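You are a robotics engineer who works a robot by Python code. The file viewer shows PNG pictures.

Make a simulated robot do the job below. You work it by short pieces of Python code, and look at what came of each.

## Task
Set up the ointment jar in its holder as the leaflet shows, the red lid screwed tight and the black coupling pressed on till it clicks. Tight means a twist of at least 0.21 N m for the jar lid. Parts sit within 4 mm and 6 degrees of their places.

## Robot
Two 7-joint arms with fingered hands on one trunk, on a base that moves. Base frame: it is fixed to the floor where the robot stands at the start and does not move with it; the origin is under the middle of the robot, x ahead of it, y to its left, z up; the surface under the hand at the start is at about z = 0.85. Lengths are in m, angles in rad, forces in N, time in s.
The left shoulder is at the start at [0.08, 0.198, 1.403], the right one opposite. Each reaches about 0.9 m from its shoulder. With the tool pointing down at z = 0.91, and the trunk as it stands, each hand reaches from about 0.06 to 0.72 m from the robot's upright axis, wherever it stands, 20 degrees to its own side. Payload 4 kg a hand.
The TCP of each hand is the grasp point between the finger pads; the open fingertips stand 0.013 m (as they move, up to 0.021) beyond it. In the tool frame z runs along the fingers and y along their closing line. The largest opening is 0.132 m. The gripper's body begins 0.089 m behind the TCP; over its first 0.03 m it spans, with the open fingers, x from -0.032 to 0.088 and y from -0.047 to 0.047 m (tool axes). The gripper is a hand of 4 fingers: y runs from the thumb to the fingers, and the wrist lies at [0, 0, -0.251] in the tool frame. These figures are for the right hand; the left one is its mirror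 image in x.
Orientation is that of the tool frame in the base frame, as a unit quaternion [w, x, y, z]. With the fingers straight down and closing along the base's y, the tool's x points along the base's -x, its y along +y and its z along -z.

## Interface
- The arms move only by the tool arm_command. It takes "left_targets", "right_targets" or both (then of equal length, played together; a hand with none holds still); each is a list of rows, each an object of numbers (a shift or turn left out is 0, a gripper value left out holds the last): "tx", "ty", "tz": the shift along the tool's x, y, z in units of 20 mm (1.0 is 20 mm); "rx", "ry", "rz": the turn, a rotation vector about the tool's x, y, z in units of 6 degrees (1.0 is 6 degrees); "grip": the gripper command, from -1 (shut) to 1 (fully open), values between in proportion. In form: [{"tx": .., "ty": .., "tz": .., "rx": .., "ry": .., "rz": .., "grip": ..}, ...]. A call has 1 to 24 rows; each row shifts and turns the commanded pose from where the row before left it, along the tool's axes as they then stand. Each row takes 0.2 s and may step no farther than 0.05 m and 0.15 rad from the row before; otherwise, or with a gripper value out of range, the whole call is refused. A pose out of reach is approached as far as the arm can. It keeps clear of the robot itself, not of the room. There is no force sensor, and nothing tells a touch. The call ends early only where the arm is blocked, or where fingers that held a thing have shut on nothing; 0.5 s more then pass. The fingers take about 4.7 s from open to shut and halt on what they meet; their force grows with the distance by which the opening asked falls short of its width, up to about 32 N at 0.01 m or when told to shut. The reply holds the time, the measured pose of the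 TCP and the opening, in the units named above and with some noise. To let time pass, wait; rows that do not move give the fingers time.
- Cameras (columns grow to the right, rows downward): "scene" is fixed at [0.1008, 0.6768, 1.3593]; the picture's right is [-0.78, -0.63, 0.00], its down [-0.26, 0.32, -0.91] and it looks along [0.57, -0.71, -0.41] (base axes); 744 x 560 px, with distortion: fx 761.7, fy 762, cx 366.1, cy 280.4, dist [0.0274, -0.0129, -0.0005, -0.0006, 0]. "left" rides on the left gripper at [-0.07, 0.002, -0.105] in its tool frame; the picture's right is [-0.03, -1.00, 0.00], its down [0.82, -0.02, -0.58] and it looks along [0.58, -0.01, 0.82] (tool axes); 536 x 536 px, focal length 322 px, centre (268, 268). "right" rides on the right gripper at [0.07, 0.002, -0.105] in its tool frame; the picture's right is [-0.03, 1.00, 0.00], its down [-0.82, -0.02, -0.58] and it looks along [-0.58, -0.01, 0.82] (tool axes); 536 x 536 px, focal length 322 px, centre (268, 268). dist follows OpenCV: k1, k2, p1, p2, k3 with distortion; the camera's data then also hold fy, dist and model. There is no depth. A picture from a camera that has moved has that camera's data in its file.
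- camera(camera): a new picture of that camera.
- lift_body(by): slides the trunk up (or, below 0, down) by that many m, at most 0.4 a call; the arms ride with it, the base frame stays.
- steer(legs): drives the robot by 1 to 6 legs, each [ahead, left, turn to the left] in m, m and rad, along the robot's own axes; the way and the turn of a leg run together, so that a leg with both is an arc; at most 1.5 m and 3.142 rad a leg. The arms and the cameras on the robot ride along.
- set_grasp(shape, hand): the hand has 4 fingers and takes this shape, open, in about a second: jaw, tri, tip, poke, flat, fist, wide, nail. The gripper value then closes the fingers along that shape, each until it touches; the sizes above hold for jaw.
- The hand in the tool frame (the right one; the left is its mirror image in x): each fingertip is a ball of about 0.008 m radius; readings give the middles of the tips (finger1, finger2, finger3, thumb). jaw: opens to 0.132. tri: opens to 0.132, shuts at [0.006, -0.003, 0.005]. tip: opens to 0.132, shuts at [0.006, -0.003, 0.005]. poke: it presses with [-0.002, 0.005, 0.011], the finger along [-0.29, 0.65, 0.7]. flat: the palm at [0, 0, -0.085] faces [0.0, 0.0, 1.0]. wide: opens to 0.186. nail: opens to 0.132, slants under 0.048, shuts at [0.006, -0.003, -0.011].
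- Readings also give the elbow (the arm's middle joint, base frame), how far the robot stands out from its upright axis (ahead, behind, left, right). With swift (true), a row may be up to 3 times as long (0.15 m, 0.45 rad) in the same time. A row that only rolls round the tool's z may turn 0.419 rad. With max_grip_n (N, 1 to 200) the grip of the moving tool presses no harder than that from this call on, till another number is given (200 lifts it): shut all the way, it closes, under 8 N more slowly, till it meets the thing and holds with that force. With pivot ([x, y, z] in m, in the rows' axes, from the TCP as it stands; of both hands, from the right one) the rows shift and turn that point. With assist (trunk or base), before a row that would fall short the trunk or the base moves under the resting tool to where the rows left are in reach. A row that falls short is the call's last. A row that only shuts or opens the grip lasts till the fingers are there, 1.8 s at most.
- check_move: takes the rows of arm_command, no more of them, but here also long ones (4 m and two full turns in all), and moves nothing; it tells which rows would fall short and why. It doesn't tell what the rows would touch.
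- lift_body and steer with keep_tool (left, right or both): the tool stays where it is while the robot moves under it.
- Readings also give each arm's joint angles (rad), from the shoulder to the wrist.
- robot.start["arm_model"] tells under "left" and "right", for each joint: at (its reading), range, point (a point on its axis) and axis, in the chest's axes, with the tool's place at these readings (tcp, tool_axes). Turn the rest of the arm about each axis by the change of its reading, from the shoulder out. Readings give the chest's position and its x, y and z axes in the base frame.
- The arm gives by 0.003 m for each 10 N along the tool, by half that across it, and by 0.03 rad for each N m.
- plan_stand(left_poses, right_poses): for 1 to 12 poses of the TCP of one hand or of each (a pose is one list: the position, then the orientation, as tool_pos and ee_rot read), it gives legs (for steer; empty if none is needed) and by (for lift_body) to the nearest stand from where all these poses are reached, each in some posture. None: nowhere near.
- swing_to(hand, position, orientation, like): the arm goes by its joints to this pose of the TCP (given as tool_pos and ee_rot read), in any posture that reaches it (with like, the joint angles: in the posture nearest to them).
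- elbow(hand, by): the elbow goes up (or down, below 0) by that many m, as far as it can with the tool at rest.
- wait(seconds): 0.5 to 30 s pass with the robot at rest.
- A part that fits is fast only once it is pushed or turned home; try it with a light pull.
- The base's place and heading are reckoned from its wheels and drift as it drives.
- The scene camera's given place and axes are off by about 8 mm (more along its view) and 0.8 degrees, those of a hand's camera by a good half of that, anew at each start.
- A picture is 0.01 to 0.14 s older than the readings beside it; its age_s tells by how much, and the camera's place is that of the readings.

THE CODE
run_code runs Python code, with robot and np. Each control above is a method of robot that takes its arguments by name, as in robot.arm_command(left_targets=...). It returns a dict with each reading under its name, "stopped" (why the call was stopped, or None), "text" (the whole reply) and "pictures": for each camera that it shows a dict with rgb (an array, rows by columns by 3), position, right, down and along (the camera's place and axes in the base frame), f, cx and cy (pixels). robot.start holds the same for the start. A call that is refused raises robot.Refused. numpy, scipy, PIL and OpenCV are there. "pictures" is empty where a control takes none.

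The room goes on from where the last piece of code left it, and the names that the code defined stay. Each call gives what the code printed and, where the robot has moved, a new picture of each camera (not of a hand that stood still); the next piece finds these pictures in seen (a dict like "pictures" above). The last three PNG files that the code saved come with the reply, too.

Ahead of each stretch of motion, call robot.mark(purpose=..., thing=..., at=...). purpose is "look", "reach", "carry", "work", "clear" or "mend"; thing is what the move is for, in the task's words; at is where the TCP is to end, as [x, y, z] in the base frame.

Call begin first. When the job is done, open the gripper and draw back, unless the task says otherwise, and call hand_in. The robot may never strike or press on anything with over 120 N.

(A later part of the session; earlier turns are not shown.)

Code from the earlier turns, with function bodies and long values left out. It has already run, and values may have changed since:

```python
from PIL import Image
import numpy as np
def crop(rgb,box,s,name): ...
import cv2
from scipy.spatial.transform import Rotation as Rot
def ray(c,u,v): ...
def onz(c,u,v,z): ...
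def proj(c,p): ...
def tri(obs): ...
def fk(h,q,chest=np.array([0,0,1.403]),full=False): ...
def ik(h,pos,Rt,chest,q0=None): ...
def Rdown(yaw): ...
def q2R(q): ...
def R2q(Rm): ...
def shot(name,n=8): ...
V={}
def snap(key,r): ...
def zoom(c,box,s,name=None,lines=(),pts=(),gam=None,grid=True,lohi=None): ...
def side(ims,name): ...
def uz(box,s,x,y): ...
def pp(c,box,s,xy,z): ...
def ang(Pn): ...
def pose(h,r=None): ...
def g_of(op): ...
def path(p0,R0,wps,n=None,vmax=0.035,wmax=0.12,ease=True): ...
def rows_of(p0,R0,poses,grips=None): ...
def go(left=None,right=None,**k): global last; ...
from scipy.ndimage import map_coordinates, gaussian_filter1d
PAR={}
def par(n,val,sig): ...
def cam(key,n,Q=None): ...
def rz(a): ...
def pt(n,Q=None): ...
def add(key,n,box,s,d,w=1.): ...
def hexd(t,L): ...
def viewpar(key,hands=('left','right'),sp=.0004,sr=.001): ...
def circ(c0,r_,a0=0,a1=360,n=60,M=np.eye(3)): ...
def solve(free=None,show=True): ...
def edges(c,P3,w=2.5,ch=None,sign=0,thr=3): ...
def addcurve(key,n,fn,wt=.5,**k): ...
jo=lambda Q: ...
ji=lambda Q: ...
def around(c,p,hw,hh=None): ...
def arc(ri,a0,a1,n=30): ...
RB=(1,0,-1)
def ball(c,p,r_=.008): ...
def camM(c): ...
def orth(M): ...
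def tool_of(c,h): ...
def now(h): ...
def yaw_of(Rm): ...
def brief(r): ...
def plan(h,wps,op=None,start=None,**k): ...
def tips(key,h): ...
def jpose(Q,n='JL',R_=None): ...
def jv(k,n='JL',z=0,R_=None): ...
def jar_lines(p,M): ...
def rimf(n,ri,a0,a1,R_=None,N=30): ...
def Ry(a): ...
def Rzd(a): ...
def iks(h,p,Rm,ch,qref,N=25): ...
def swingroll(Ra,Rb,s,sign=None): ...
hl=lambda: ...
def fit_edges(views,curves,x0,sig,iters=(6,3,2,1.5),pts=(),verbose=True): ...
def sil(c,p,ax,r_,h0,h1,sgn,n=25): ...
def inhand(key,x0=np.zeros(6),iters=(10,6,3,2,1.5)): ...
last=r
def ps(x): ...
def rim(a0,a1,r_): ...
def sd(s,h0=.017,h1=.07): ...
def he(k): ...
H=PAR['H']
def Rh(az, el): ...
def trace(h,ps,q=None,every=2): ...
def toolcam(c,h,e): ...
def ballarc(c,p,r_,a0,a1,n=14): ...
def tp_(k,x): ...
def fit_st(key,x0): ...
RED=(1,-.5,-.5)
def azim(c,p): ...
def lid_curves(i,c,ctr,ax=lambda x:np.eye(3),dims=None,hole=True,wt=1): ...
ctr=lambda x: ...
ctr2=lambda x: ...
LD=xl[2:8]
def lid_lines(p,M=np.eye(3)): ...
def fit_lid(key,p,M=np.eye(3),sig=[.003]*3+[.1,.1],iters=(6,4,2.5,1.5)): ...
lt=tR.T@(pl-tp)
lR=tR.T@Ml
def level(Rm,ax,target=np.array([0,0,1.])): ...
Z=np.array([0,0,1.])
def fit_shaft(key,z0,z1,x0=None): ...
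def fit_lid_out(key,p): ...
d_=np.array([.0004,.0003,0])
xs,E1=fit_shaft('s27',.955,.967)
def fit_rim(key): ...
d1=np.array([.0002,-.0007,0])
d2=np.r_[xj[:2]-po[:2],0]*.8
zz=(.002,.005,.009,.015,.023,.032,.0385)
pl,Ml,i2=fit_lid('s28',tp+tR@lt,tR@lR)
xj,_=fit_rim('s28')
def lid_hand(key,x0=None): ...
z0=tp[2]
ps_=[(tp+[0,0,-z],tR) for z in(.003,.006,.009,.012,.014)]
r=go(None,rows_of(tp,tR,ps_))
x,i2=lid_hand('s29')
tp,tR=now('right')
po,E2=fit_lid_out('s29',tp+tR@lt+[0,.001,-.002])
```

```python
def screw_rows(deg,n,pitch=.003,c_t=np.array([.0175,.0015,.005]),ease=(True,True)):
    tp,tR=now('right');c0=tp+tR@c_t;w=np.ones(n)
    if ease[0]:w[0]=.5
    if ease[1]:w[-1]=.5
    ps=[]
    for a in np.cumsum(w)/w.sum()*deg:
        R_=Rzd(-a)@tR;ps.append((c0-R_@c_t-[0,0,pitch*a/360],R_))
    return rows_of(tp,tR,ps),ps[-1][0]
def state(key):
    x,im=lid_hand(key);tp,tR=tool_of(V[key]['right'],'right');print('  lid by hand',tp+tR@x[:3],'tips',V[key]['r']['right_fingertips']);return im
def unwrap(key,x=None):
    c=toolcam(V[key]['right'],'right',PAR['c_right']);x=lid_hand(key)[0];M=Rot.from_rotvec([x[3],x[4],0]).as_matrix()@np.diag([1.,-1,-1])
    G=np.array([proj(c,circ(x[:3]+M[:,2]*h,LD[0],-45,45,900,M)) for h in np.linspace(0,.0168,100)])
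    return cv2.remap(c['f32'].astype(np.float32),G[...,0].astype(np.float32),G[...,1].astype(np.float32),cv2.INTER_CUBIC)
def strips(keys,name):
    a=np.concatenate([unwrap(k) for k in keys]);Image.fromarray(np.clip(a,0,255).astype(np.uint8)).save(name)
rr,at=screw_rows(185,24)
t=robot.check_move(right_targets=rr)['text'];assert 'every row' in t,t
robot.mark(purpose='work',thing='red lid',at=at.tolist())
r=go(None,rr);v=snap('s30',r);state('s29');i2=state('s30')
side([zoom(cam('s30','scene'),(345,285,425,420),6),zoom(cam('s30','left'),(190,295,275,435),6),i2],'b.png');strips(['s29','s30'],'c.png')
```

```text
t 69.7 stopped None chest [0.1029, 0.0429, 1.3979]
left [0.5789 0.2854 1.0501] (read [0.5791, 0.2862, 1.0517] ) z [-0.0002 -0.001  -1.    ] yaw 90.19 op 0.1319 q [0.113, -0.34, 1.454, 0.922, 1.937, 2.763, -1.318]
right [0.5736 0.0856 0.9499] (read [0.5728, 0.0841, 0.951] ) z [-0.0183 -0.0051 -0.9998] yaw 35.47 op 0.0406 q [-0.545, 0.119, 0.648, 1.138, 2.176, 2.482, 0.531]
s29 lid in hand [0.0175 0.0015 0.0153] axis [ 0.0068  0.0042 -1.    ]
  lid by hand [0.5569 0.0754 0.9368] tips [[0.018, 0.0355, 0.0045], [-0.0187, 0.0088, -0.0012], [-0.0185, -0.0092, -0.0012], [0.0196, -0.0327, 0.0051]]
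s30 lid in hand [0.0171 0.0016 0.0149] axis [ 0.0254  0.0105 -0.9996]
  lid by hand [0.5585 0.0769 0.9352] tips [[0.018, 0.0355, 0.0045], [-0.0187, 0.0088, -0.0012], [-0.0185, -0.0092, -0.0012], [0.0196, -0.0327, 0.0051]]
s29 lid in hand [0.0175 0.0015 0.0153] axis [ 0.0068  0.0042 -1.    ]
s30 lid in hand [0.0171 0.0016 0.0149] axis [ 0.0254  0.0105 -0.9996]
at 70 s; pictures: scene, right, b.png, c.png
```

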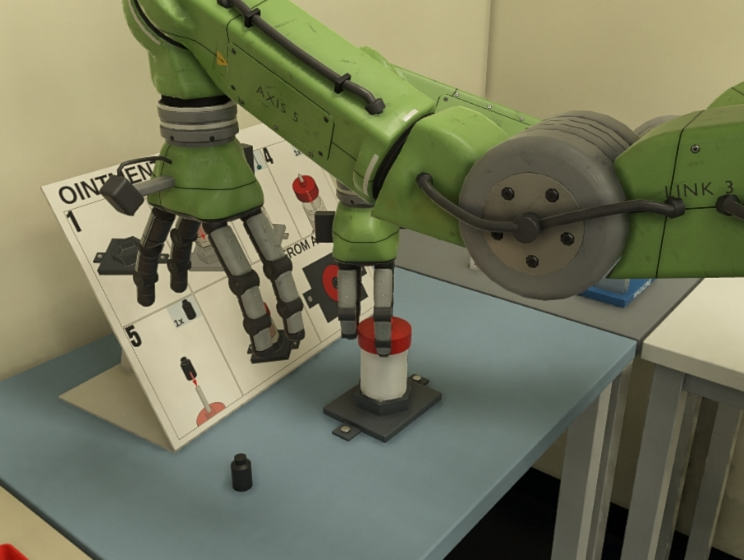

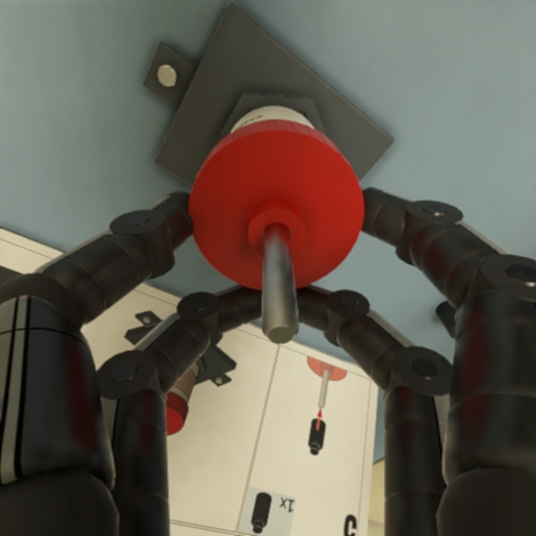

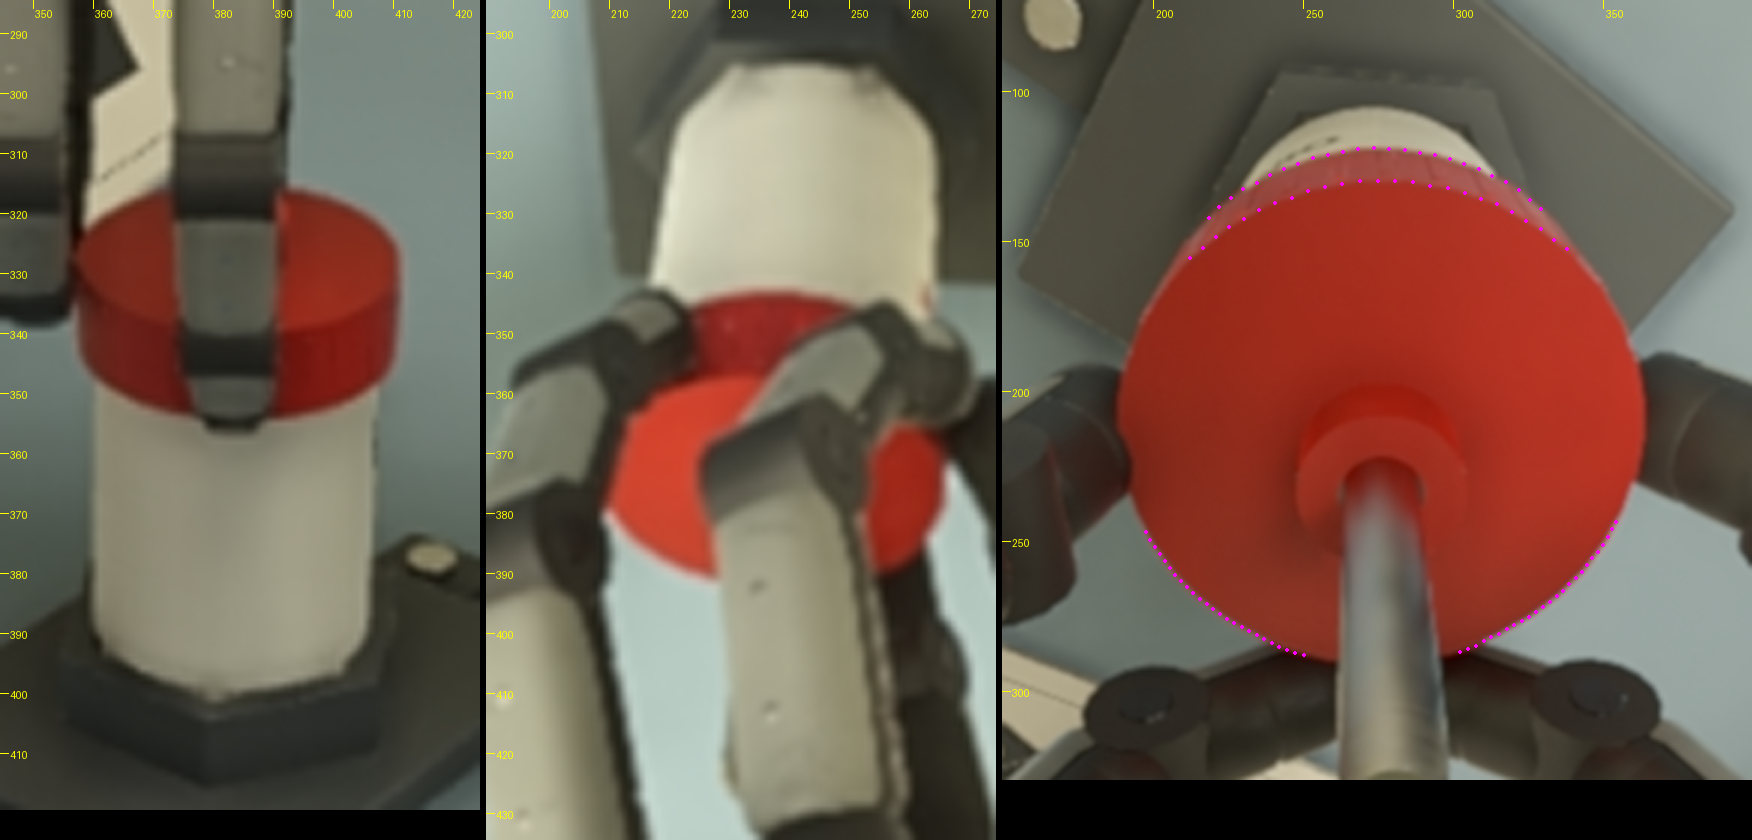

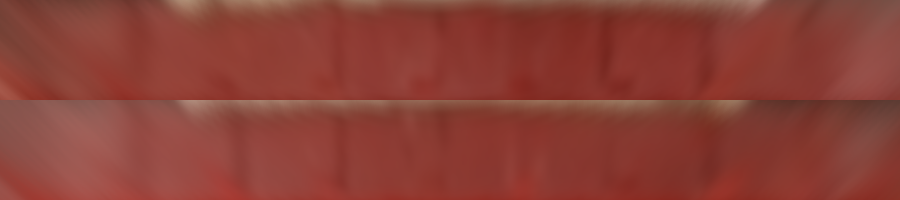

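```python
print([l for l in last['text'].split('\n') if 'allow' in l])
rr,at=screw_rows(132,18)
t=robot.check_move(right_targets=rr)['text'];assert 'every row' in t,t
robot.mark(purpose='work',thing='red lid',at=at.tolist())
r=go(None,rr);v=snap('s31',r);i2=state('s31')
side([zoom(cam('s31','scene'),(345,275,425,420),6),zoom(cam('s31','left'),(190,295,275,435),6),i2],'b.png');strips(['s29','s30','s31'],'c.png')
```

```text
["right joints allow a turn about the tool's z of: [2.618, -3.84]"]
t 73.8 stopped None chest [0.1029, 0.0426, 1.3979]
left [0.579  0.2852 1.0501] (read [0.5792, 0.286, 1.0517] ) z [-0.0003 -0.0008 -1.    ] yaw 90.19 op 0.1319 q [0.113, -0.34, 1.454, 0.922, 1.937, 2.763, -1.318]
right [0.5523 0.0577 0.9485] (read [0.5539, 0.0576, 0.9481] ) z [ 0.0124  0.0276 -0.9995] yaw -96.75 op 0.0406 q [-0.51, 0.143, 0.319, 1.564, 2.047, 2.658, 2.665]
s31 lid in hand [0.0173 0.0019 0.0146] axis [ 0.0298  0.0052 -0.9995]
  lid by hand [0.5564 0.075  0.9345] tips [[0.0178, 0.0363, 0.0052], [-0.0187, 0.0088, -0.0012], [-0.0185, -0.0092, -0.0012], [0.0195, -0.032, 0.0053]]
s29 lid in hand [0.0175 0.0015 0.0153] axis [ 0.0068  0.0042 -1.    ]
s30 lid in hand [0.0171 0.0016 0.0149] axis [ 0.0254  0.0105 -0.9996]
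s31 lid in hand [0.0173 0.0019 0.0146] axis [ 0.0298  0.0052 -0.9995]
at 74 s; pictures: scene, right, b.png, c.png
```

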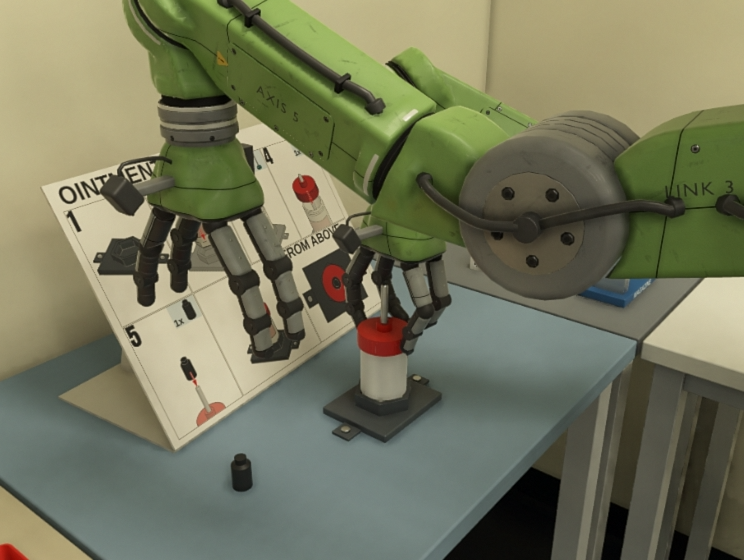

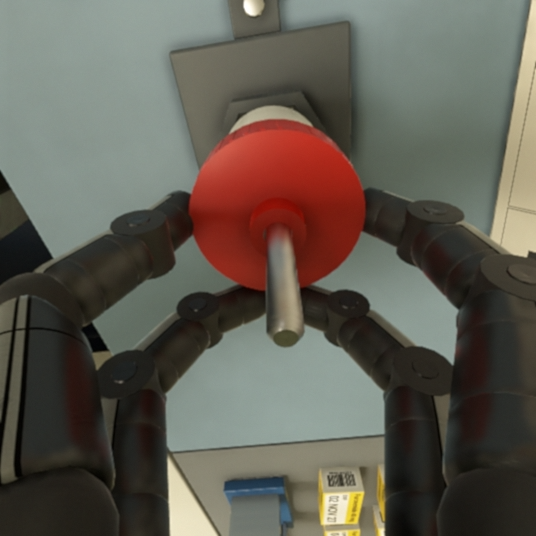

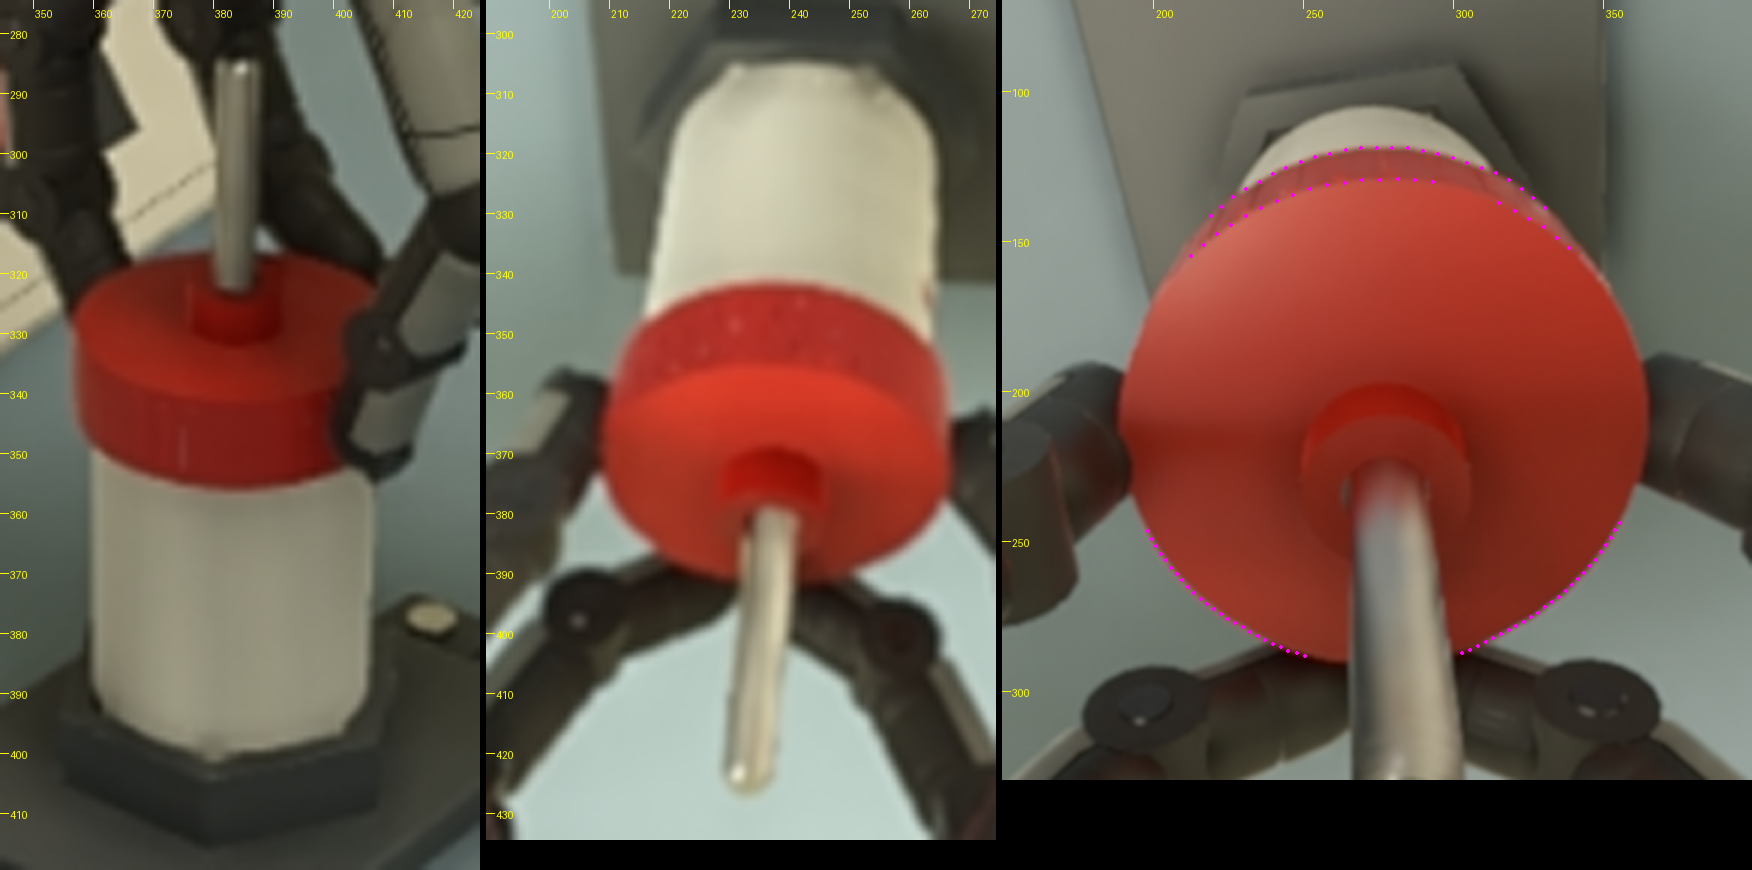

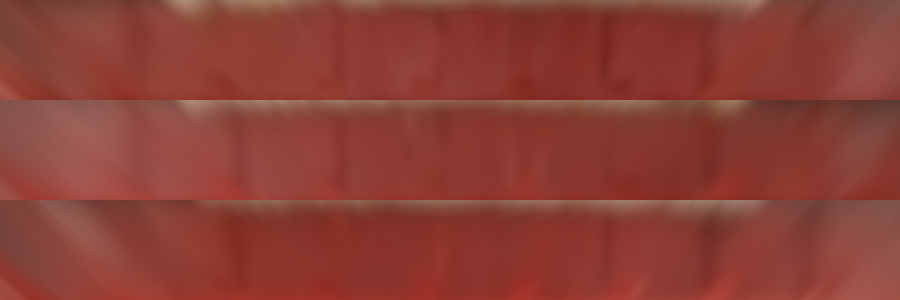

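```python
tp,tR=now('right');w_=np.degrees(tR.T@np.cross(tR[:,2],-Z))/6*.9
rr=[{'grip':g_of(.073)},{'rx':w_[0],'ry':w_[1],'rz':-1.3}]+[{'rz':-3.8}]*10+[{'rz':-2.0}]
t=robot.check_move(right_targets=rr,pivot=[.0175,.0015,.005])['text'];print(t);assert 'every row' in t
robot.mark(purpose='work',thing='red lid',at=[.543,.086,.947])
r=go(None,rr,pivot=[.0175,.0015,.005]);v=snap('s32',r);i2=state('s32')
side([zoom(cam('s32','scene'),(345,275,425,420),6),zoom(cam('s32','left'),(190,295,275,435),6),i2],'b.png')
```

```text
every row is in reach
right fingertips at the last pose, as now bent (base frame): [[0.54, 0.043, 0.942], [0.521, 0.084, 0.948], [0.53, 0.1, 0.947], [0.574, 0.102, 0.942]]
Traceback (most recent call last):
  File "code57", line 5, in <module>
    r=go(None,rr,pivot=[.0175,.0015,.005]);v=snap('s32',r);i2=state('s32')
  File "code8", line 41, in go
    last=robot.arm_command(**k);brief(last);return last
Refused: row 3 steps farther than a row can; nothing moved
at 74 s; pictures: scene
```

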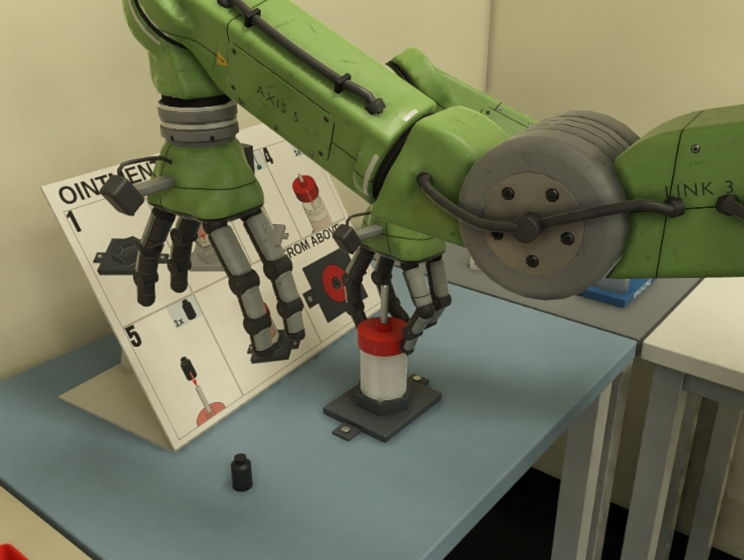

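```python
rr=[{'grip':g_of(.075)},{'rx':w_[0],'ry':w_[1],'rz':-1.2}]+[{'rz':-2.4}]*16+[{'rz':-1.2}]
r=go(None,rr,pivot=[.0175,.0015,.005],swift=True);v=snap('s32',r);i2=state('s32')
side([zoom(cam('s32','scene'),(345,275,425,420),6),zoom(cam('s32','left'),(190,295,275,435),6),i2],'b.png')
```

```text
t 79.0 stopped None chest [0.1019, 0.0417, 1.4001]
left [0.5791 0.285  1.05  ] (read [0.5793, 0.2858, 1.0516] ) z [-0.0005 -0.0006 -1.    ] yaw 90.19 op 0.1319 q [0.113, -0.34, 1.454, 0.922, 1.937, 2.763, -1.318]
right [0.5411 0.0858 0.9455] (read [0.5404, 0.0839, 0.9457] ) z [-0.0015 -0.0065 -1.    ] yaw 148.28 op 0.0754 q [-0.588, -0.115, 0.953, 1.018, 2.257, 2.358, -1.309]
s32 lid in hand [ 0.0172 -0.0006  0.0116] axis [-0.0058  0.0063 -1.    ]
  lid by hand [0.5561 0.0772 0.9339] tips [[0.018, 0.0461, 0.0056], [-0.018, 0.0446, 0.0056], [-0.0184, -0.0454, 0.0055], [0.0183, -0.046, 0.0052]]
at 79 s; pictures: scene, right, b.png
```

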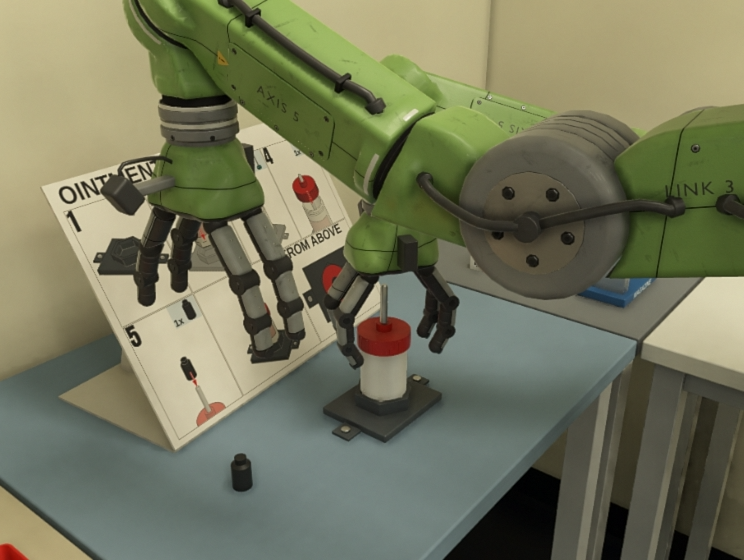

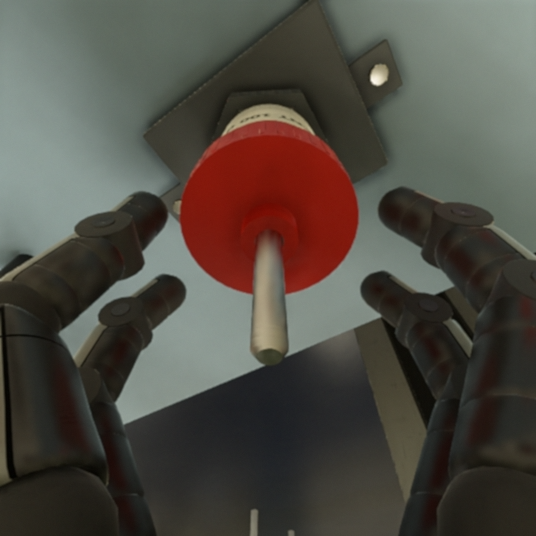

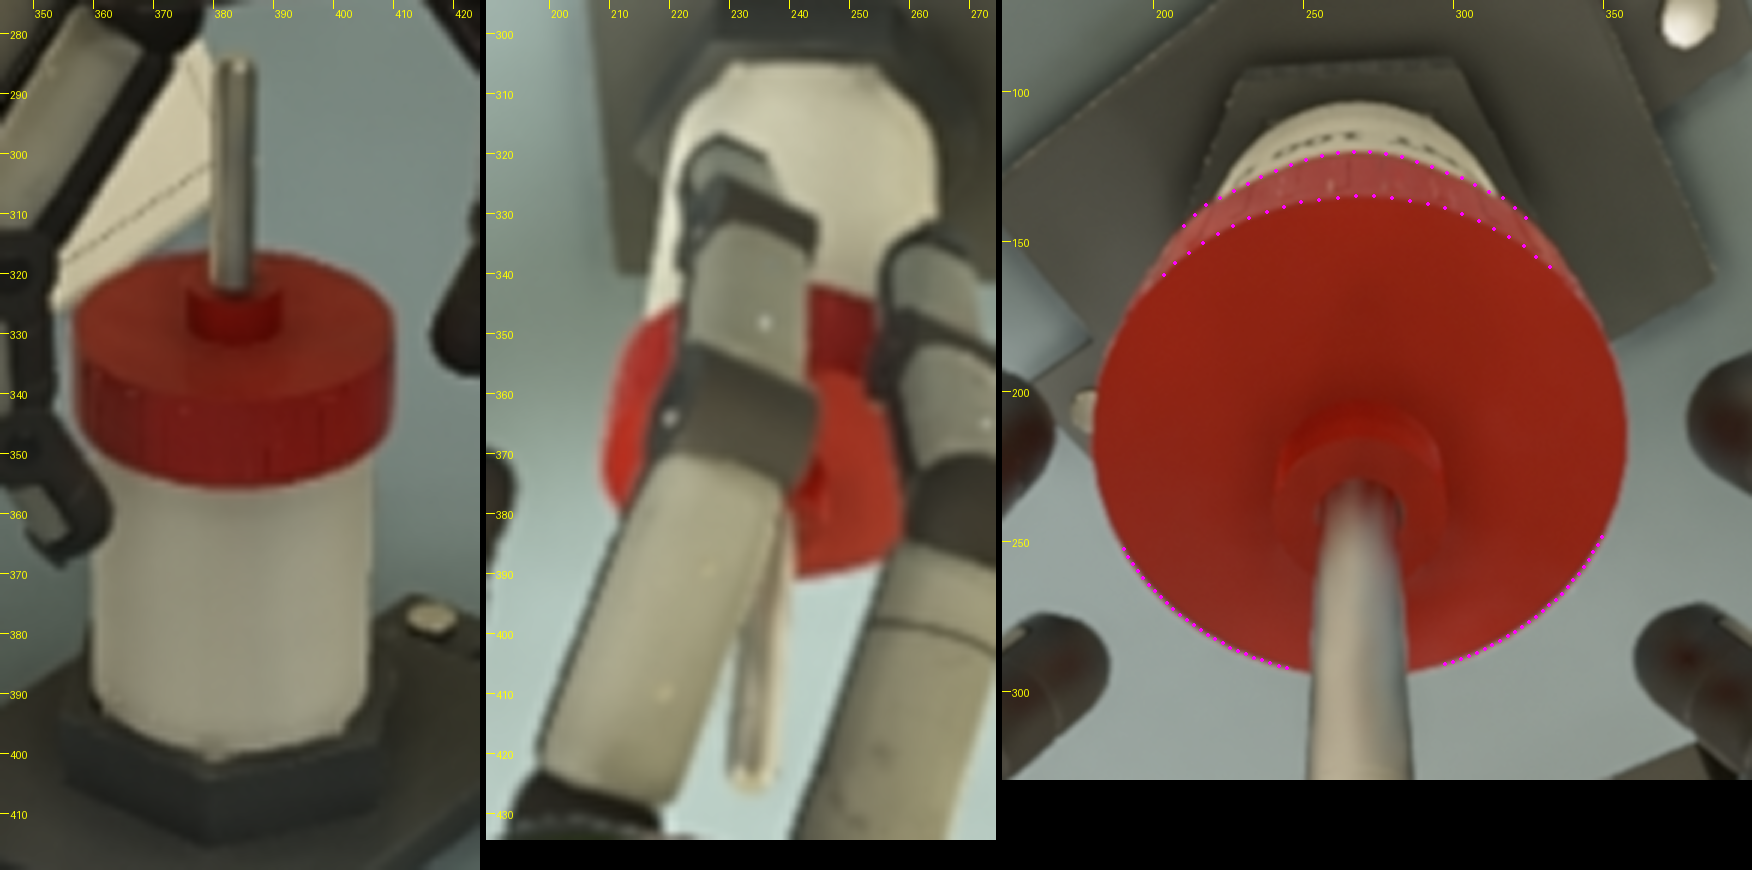

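```python
r=go(None,[{'tx':-.03,'ty':-.05,'tz':-.11,'grip':g_of(.07)},{'grip':-1}],max_grip_n=20);v=snap('s33',r);state('s33')
xh=lid_hand('s33')[0];ct=np.array([xh[0],xh[1],.005])
def roll_rows(deg,n):
    w=np.ones(n);w[0]=w[-1]=.6;return [{'rz':float(a/6),'tz':float(a/360*.003/.02)} for a in w/w.sum()*deg]
r=go(None,roll_rows(60,8),pivot=ct.tolist());v=snap('s34',r);i2=state('s34')
side([zoom(cam('s34','scene'),(345,275,425,420),6),zoom(cam('s34','left'),(190,295,275,435),6),i2],'b.png');strips(['s33','s34'],'c.png')
```

```text
t 82.8 stopped None chest [0.1026, 0.0425, 1.4038]
left [0.5791 0.2851 1.05  ] (read [0.5793, 0.2859, 1.0516] ) z [-0.0005 -0.0006 -1.    ] yaw 90.19 op 0.1319 q [0.113, -0.33, 1.417, 0.953, 1.927, 2.773, -1.328]
right [0.5429 0.0871 0.9493] (read [0.5417, 0.086, 0.9487] ) z [-0.0007 -0.0045 -1.    ] yaw 148.10 op 0.0323 q [-0.59, -0.122, 0.979, 0.983, 2.278, 2.328, -1.283]
s33 lid in hand [0.0177 0.0011 0.0138] axis [-0.007   0.0082 -0.9999]
  lid by hand [0.5574 0.0767 0.9355] tips [[0.0182, 0.0351, 0.005], [-0.0179, 0.0064, 0.0053], [-0.0181, -0.0048, 0.0044], [0.0191, -0.0329, 0.0049]]
s33 lid in hand [0.0177 0.0011 0.0138] axis [-0.007   0.0082 -0.9999]
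t 84.9 stopped None chest [0.1029, 0.0424, 1.4038]
left [0.5792 0.285  1.0499] (read [0.5794, 0.2858, 1.0516] ) z [-0.0004 -0.0006 -1.    ] yaw 90.19 op 0.1319 q [0.113, -0.332, 1.417, 0.953, 1.927, 2.773, -1.328]
right [0.5587 0.0943 0.9473] (read [0.5587, 0.0933, 0.9479] ) z [ 0.0006 -0.009  -1.    ] yaw 88.16 op 0.0323 q [-0.588, 0.024, 0.773, 1.073, 2.225, 2.395, -0.288]
s34 lid in hand [0.0174 0.0011 0.0138] axis [ 0.0236  0.0062 -0.9997]
  lid by hand [0.557  0.0768 0.9336] tips [[0.0182, 0.0351, 0.005], [-0.0179, 0.0064, 0.0053], [-0.0181, -0.0048, 0.0044], [0.0191, -0.0329, 0.0049]]
s33 lid in hand [0.0177 0.0011 0.0138] axis [-0.007   0.0082 -0.9999]
s34 lid in hand [0.0174 0.0011 0.0138] axis [ 0.0236  0.0062 -0.9997]
at 85 s; pictures: scene, right, b.png, c.png
```

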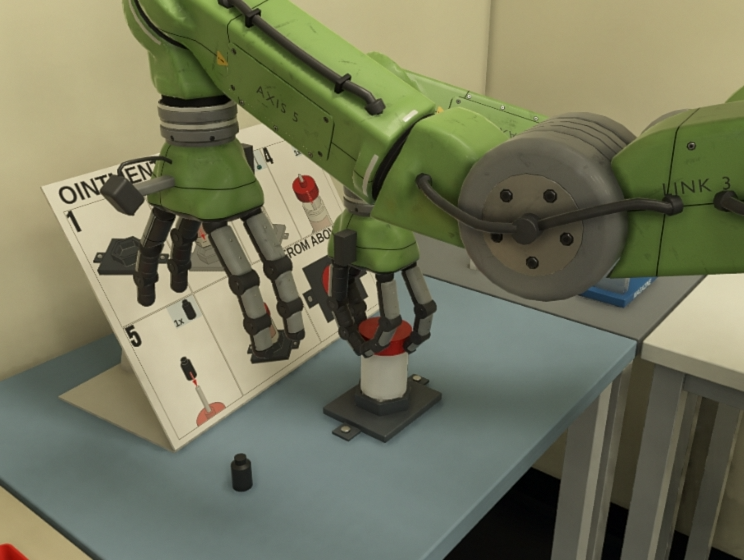

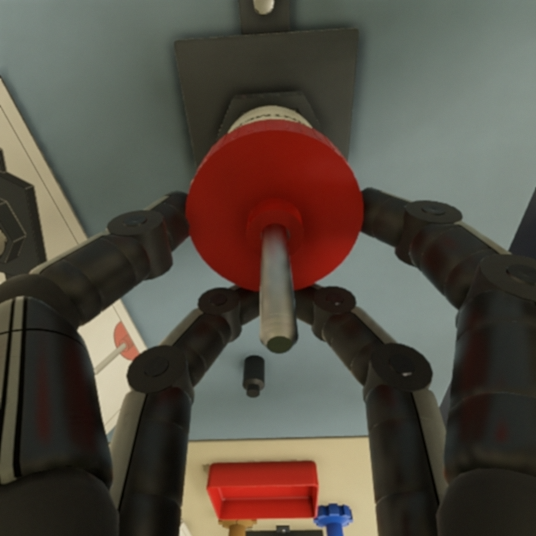

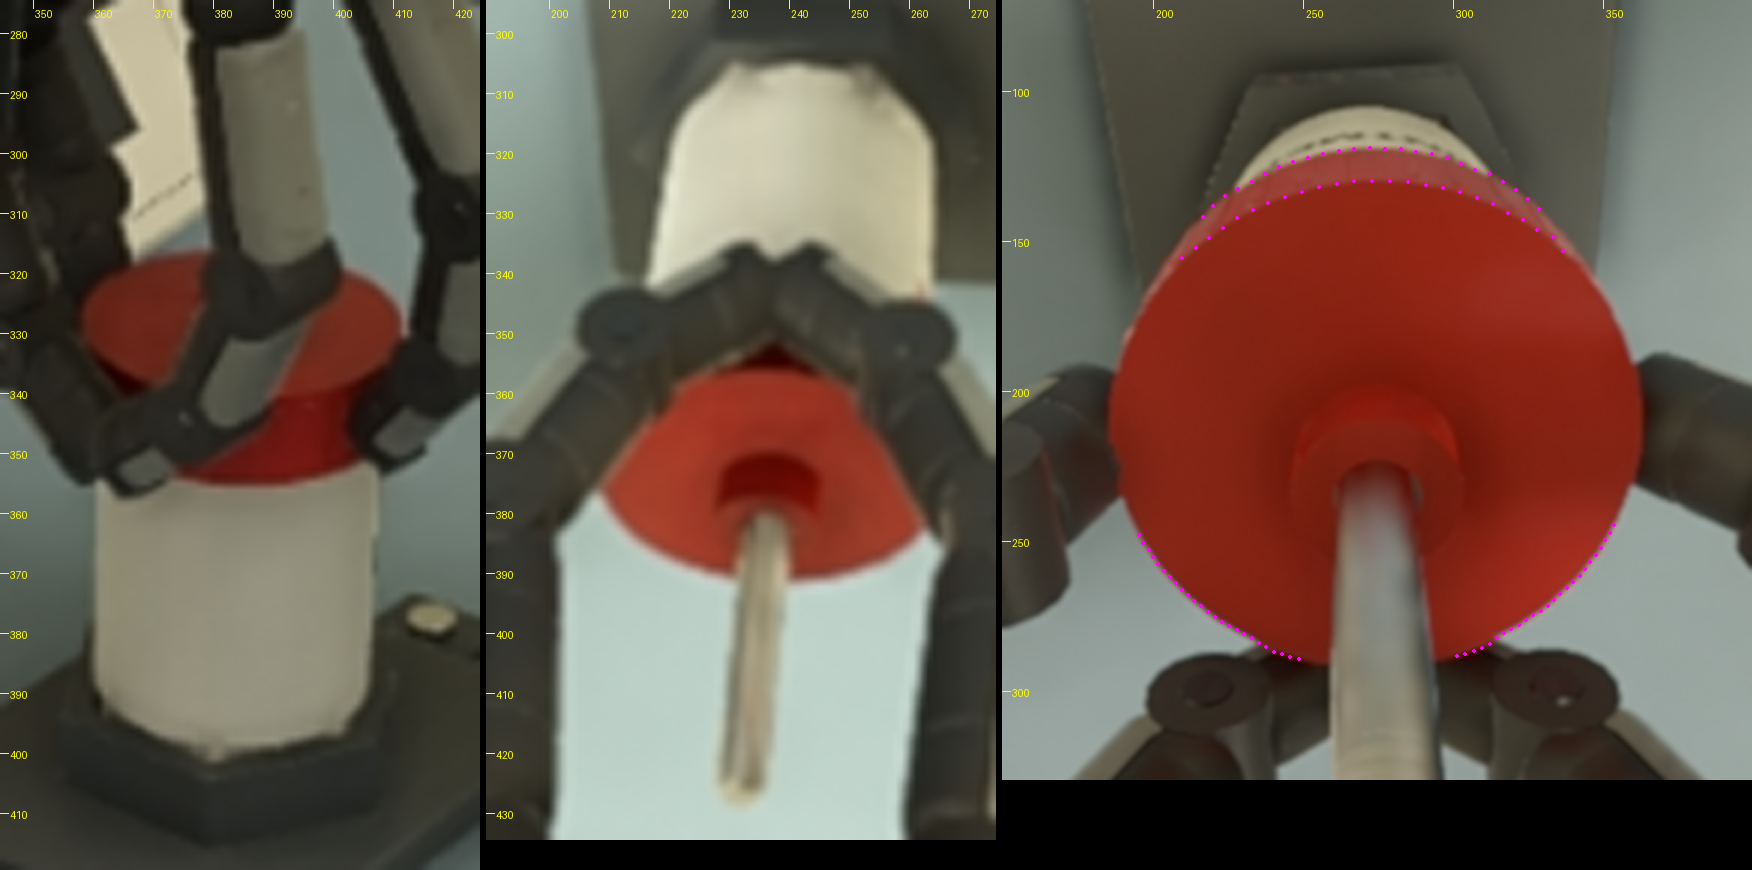

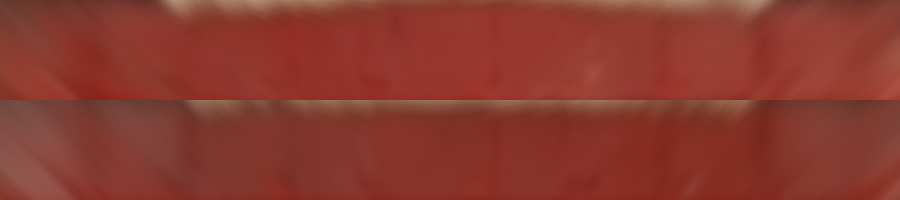

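```python
def strips(keys,name):
    out=[]
    for k in keys:
        a=unwrap(k).sum(2);a=a/gaussian_filter1d(a,35,axis=1)-1;out+= [np.clip(128+a*1500,0,255),np.zeros((4,900))]
    Image.fromarray(np.concatenate(out).astype(np.uint8)).save(name)
tp,tR=now('right');d_=tR.T@np.array([.0006,.0009,-.0015])/.02
rr=roll_rows(60,8);rr[0].update(tx=d_[0],ty=d_[1],tz=d_[2])
r=go(None,rr,pivot=ct.tolist());v=snap('s35',r);i2=state('s35')
side([zoom(cam('s35','scene'),(345,275,425,420),6),zoom(cam('s35','left'),(190,295,275,435),6),i2],'b.png');strips(['s33','s34','s35'],'c.png')
```

```text
t 86.7 stopped None chest [0.1027, 0.0425, 1.4038]
left [0.5791 0.2851 1.05  ] (read [0.5793, 0.2859, 1.0516] ) z [-0.0004 -0.0008 -1.    ] yaw 90.19 op 0.1319 q [0.113, -0.332, 1.417, 0.953, 1.927, 2.773, -1.328]
right [0.5744 0.0844 0.9461] (read [0.574, 0.083, 0.9469] ) z [ 0.0043 -0.004  -1.    ] yaw 28.39 op 0.0324 q [-0.55, 0.124, 0.59, 1.189, 2.194, 2.443, 0.684]
s35 lid in hand [0.0176 0.0012 0.0133] axis [ 0.0012  0.005  -1.    ]
  lid by hand [0.5584 0.0771 0.9328] tips [[0.0182, 0.0351, 0.005], [-0.0179, 0.0064, 0.0053], [-0.0181, -0.0048, 0.0044], [0.0191, -0.0329, 0.0049]]
s33 lid in hand [0.0177 0.0011 0.0138] axis [-0.007   0.0082 -0.9999]
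s34 lid in hand [0.0174 0.0011 0.0138] axis [ 0.0236  0.0062 -0.9997]
s35 lid in hand [0.0176 0.0012 0.0133] axis [ 0.0012  0.005  -1.    ]
at 87 s; pictures: scene, right, b.png, c.png
```

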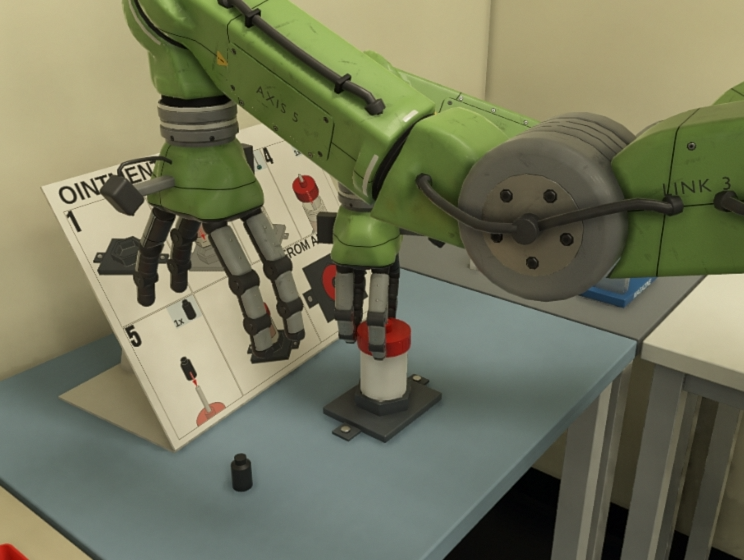

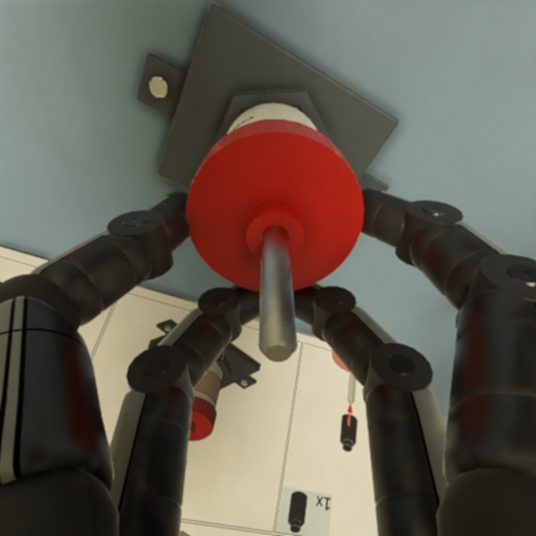

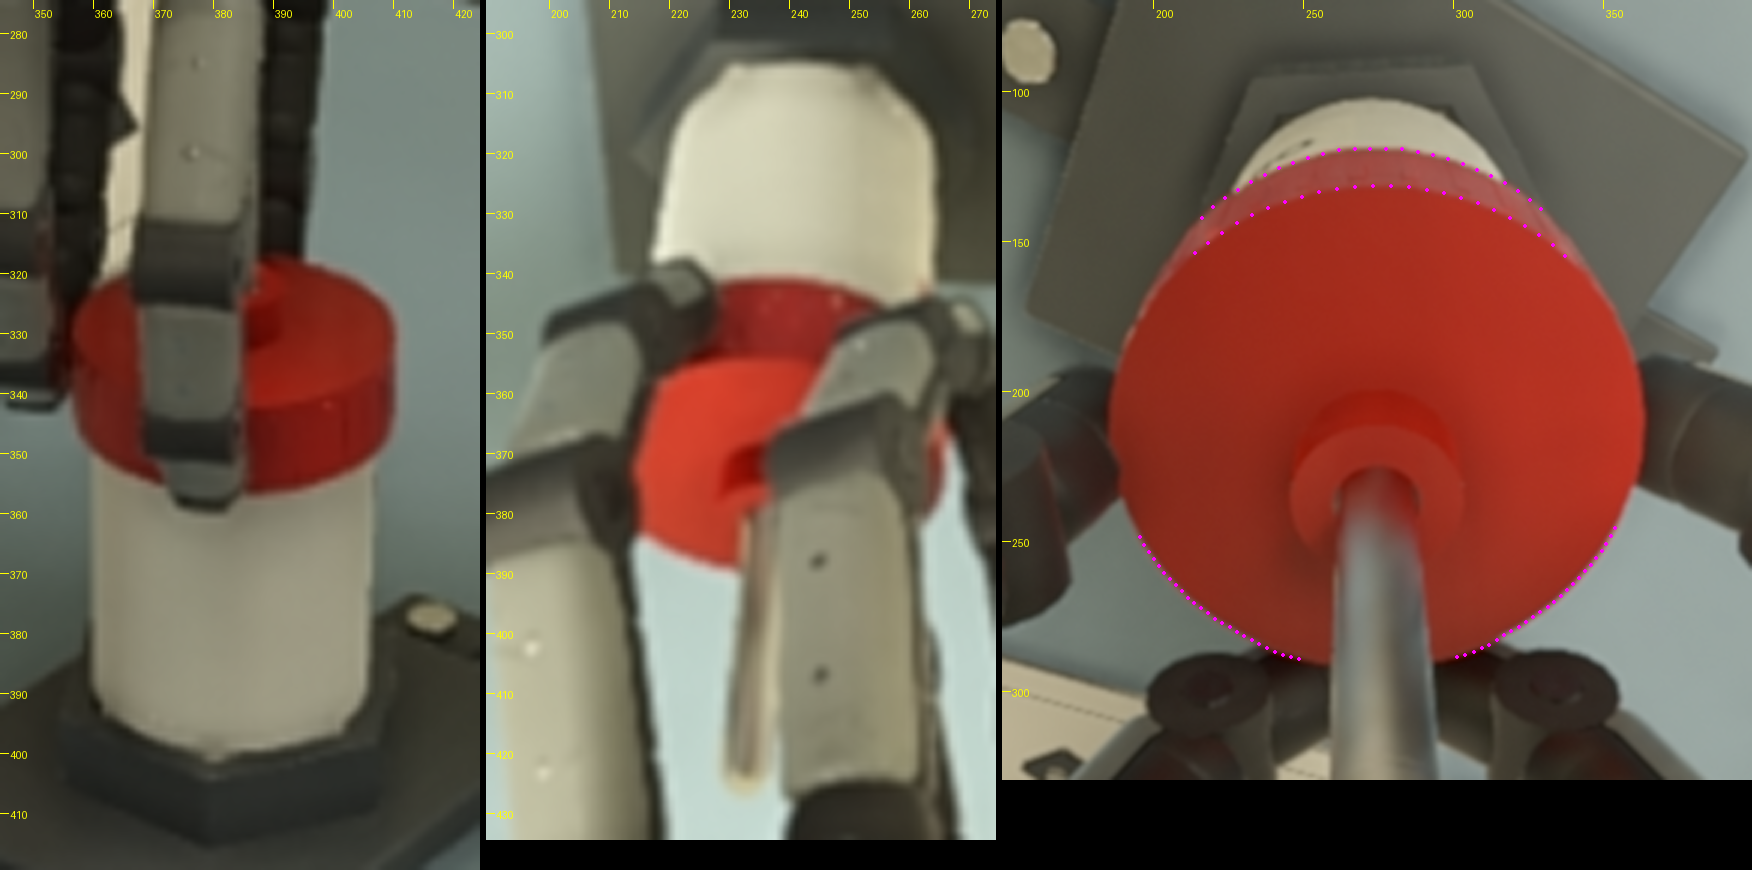

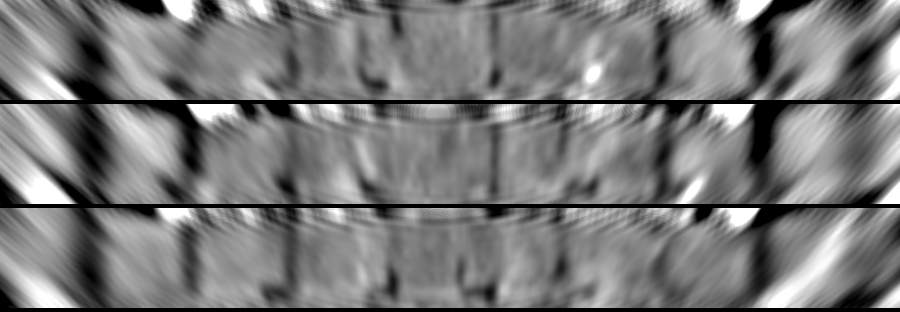

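```python
r=go(None,roll_rows(55,8),pivot=ct.tolist());v=snap('s36',r);i2=state('s36')
side([zoom(cam('s36','scene'),(345,275,425,420),6),zoom(cam('s36','left'),(190,295,275,435),6),i2],'b.png');strips(['s34','s35','s36'],'c.png')
```

```text
t 88.7 stopped None chest [0.1027, 0.0423, 1.4039]
left [0.579 0.285 1.05 ] (read [0.5793, 0.2858, 1.0517] ) z [-0.0003 -0.0006 -1.    ] yaw 90.19 op 0.1319 q [0.113, -0.332, 1.417, 0.953, 1.927, 2.773, -1.328]
right [0.5733 0.0675 0.9462] (read [0.573, 0.0661, 0.9461] ) z [ 0.0036 -0.0085 -1.    ] yaw -26.80 op 0.0324 q [-0.522, 0.152, 0.468, 1.323, 2.126, 2.525, 1.553]
s36 lid in hand [0.0175 0.0013 0.0132] axis [ 0.0002 -0.0024 -1.    ]
  lid by hand [0.5583 0.0764 0.9329] tips [[0.0182, 0.0351, 0.005], [-0.0179, 0.0064, 0.0053], [-0.0181, -0.0048, 0.0044], [0.0191, -0.0329, 0.0049]]
s34 lid in hand [0.0174 0.0011 0.0138] axis [ 0.0236  0.0062 -0.9997]
s35 lid in hand [0.0176 0.0012 0.0133] axis [ 0.0012  0.005  -1.    ]
s36 lid in hand [0.0175 0.0013 0.0132] axis [ 0.0002 -0.0024 -1.    ]
at 89 s; pictures: scene, right, b.png, c.png
```

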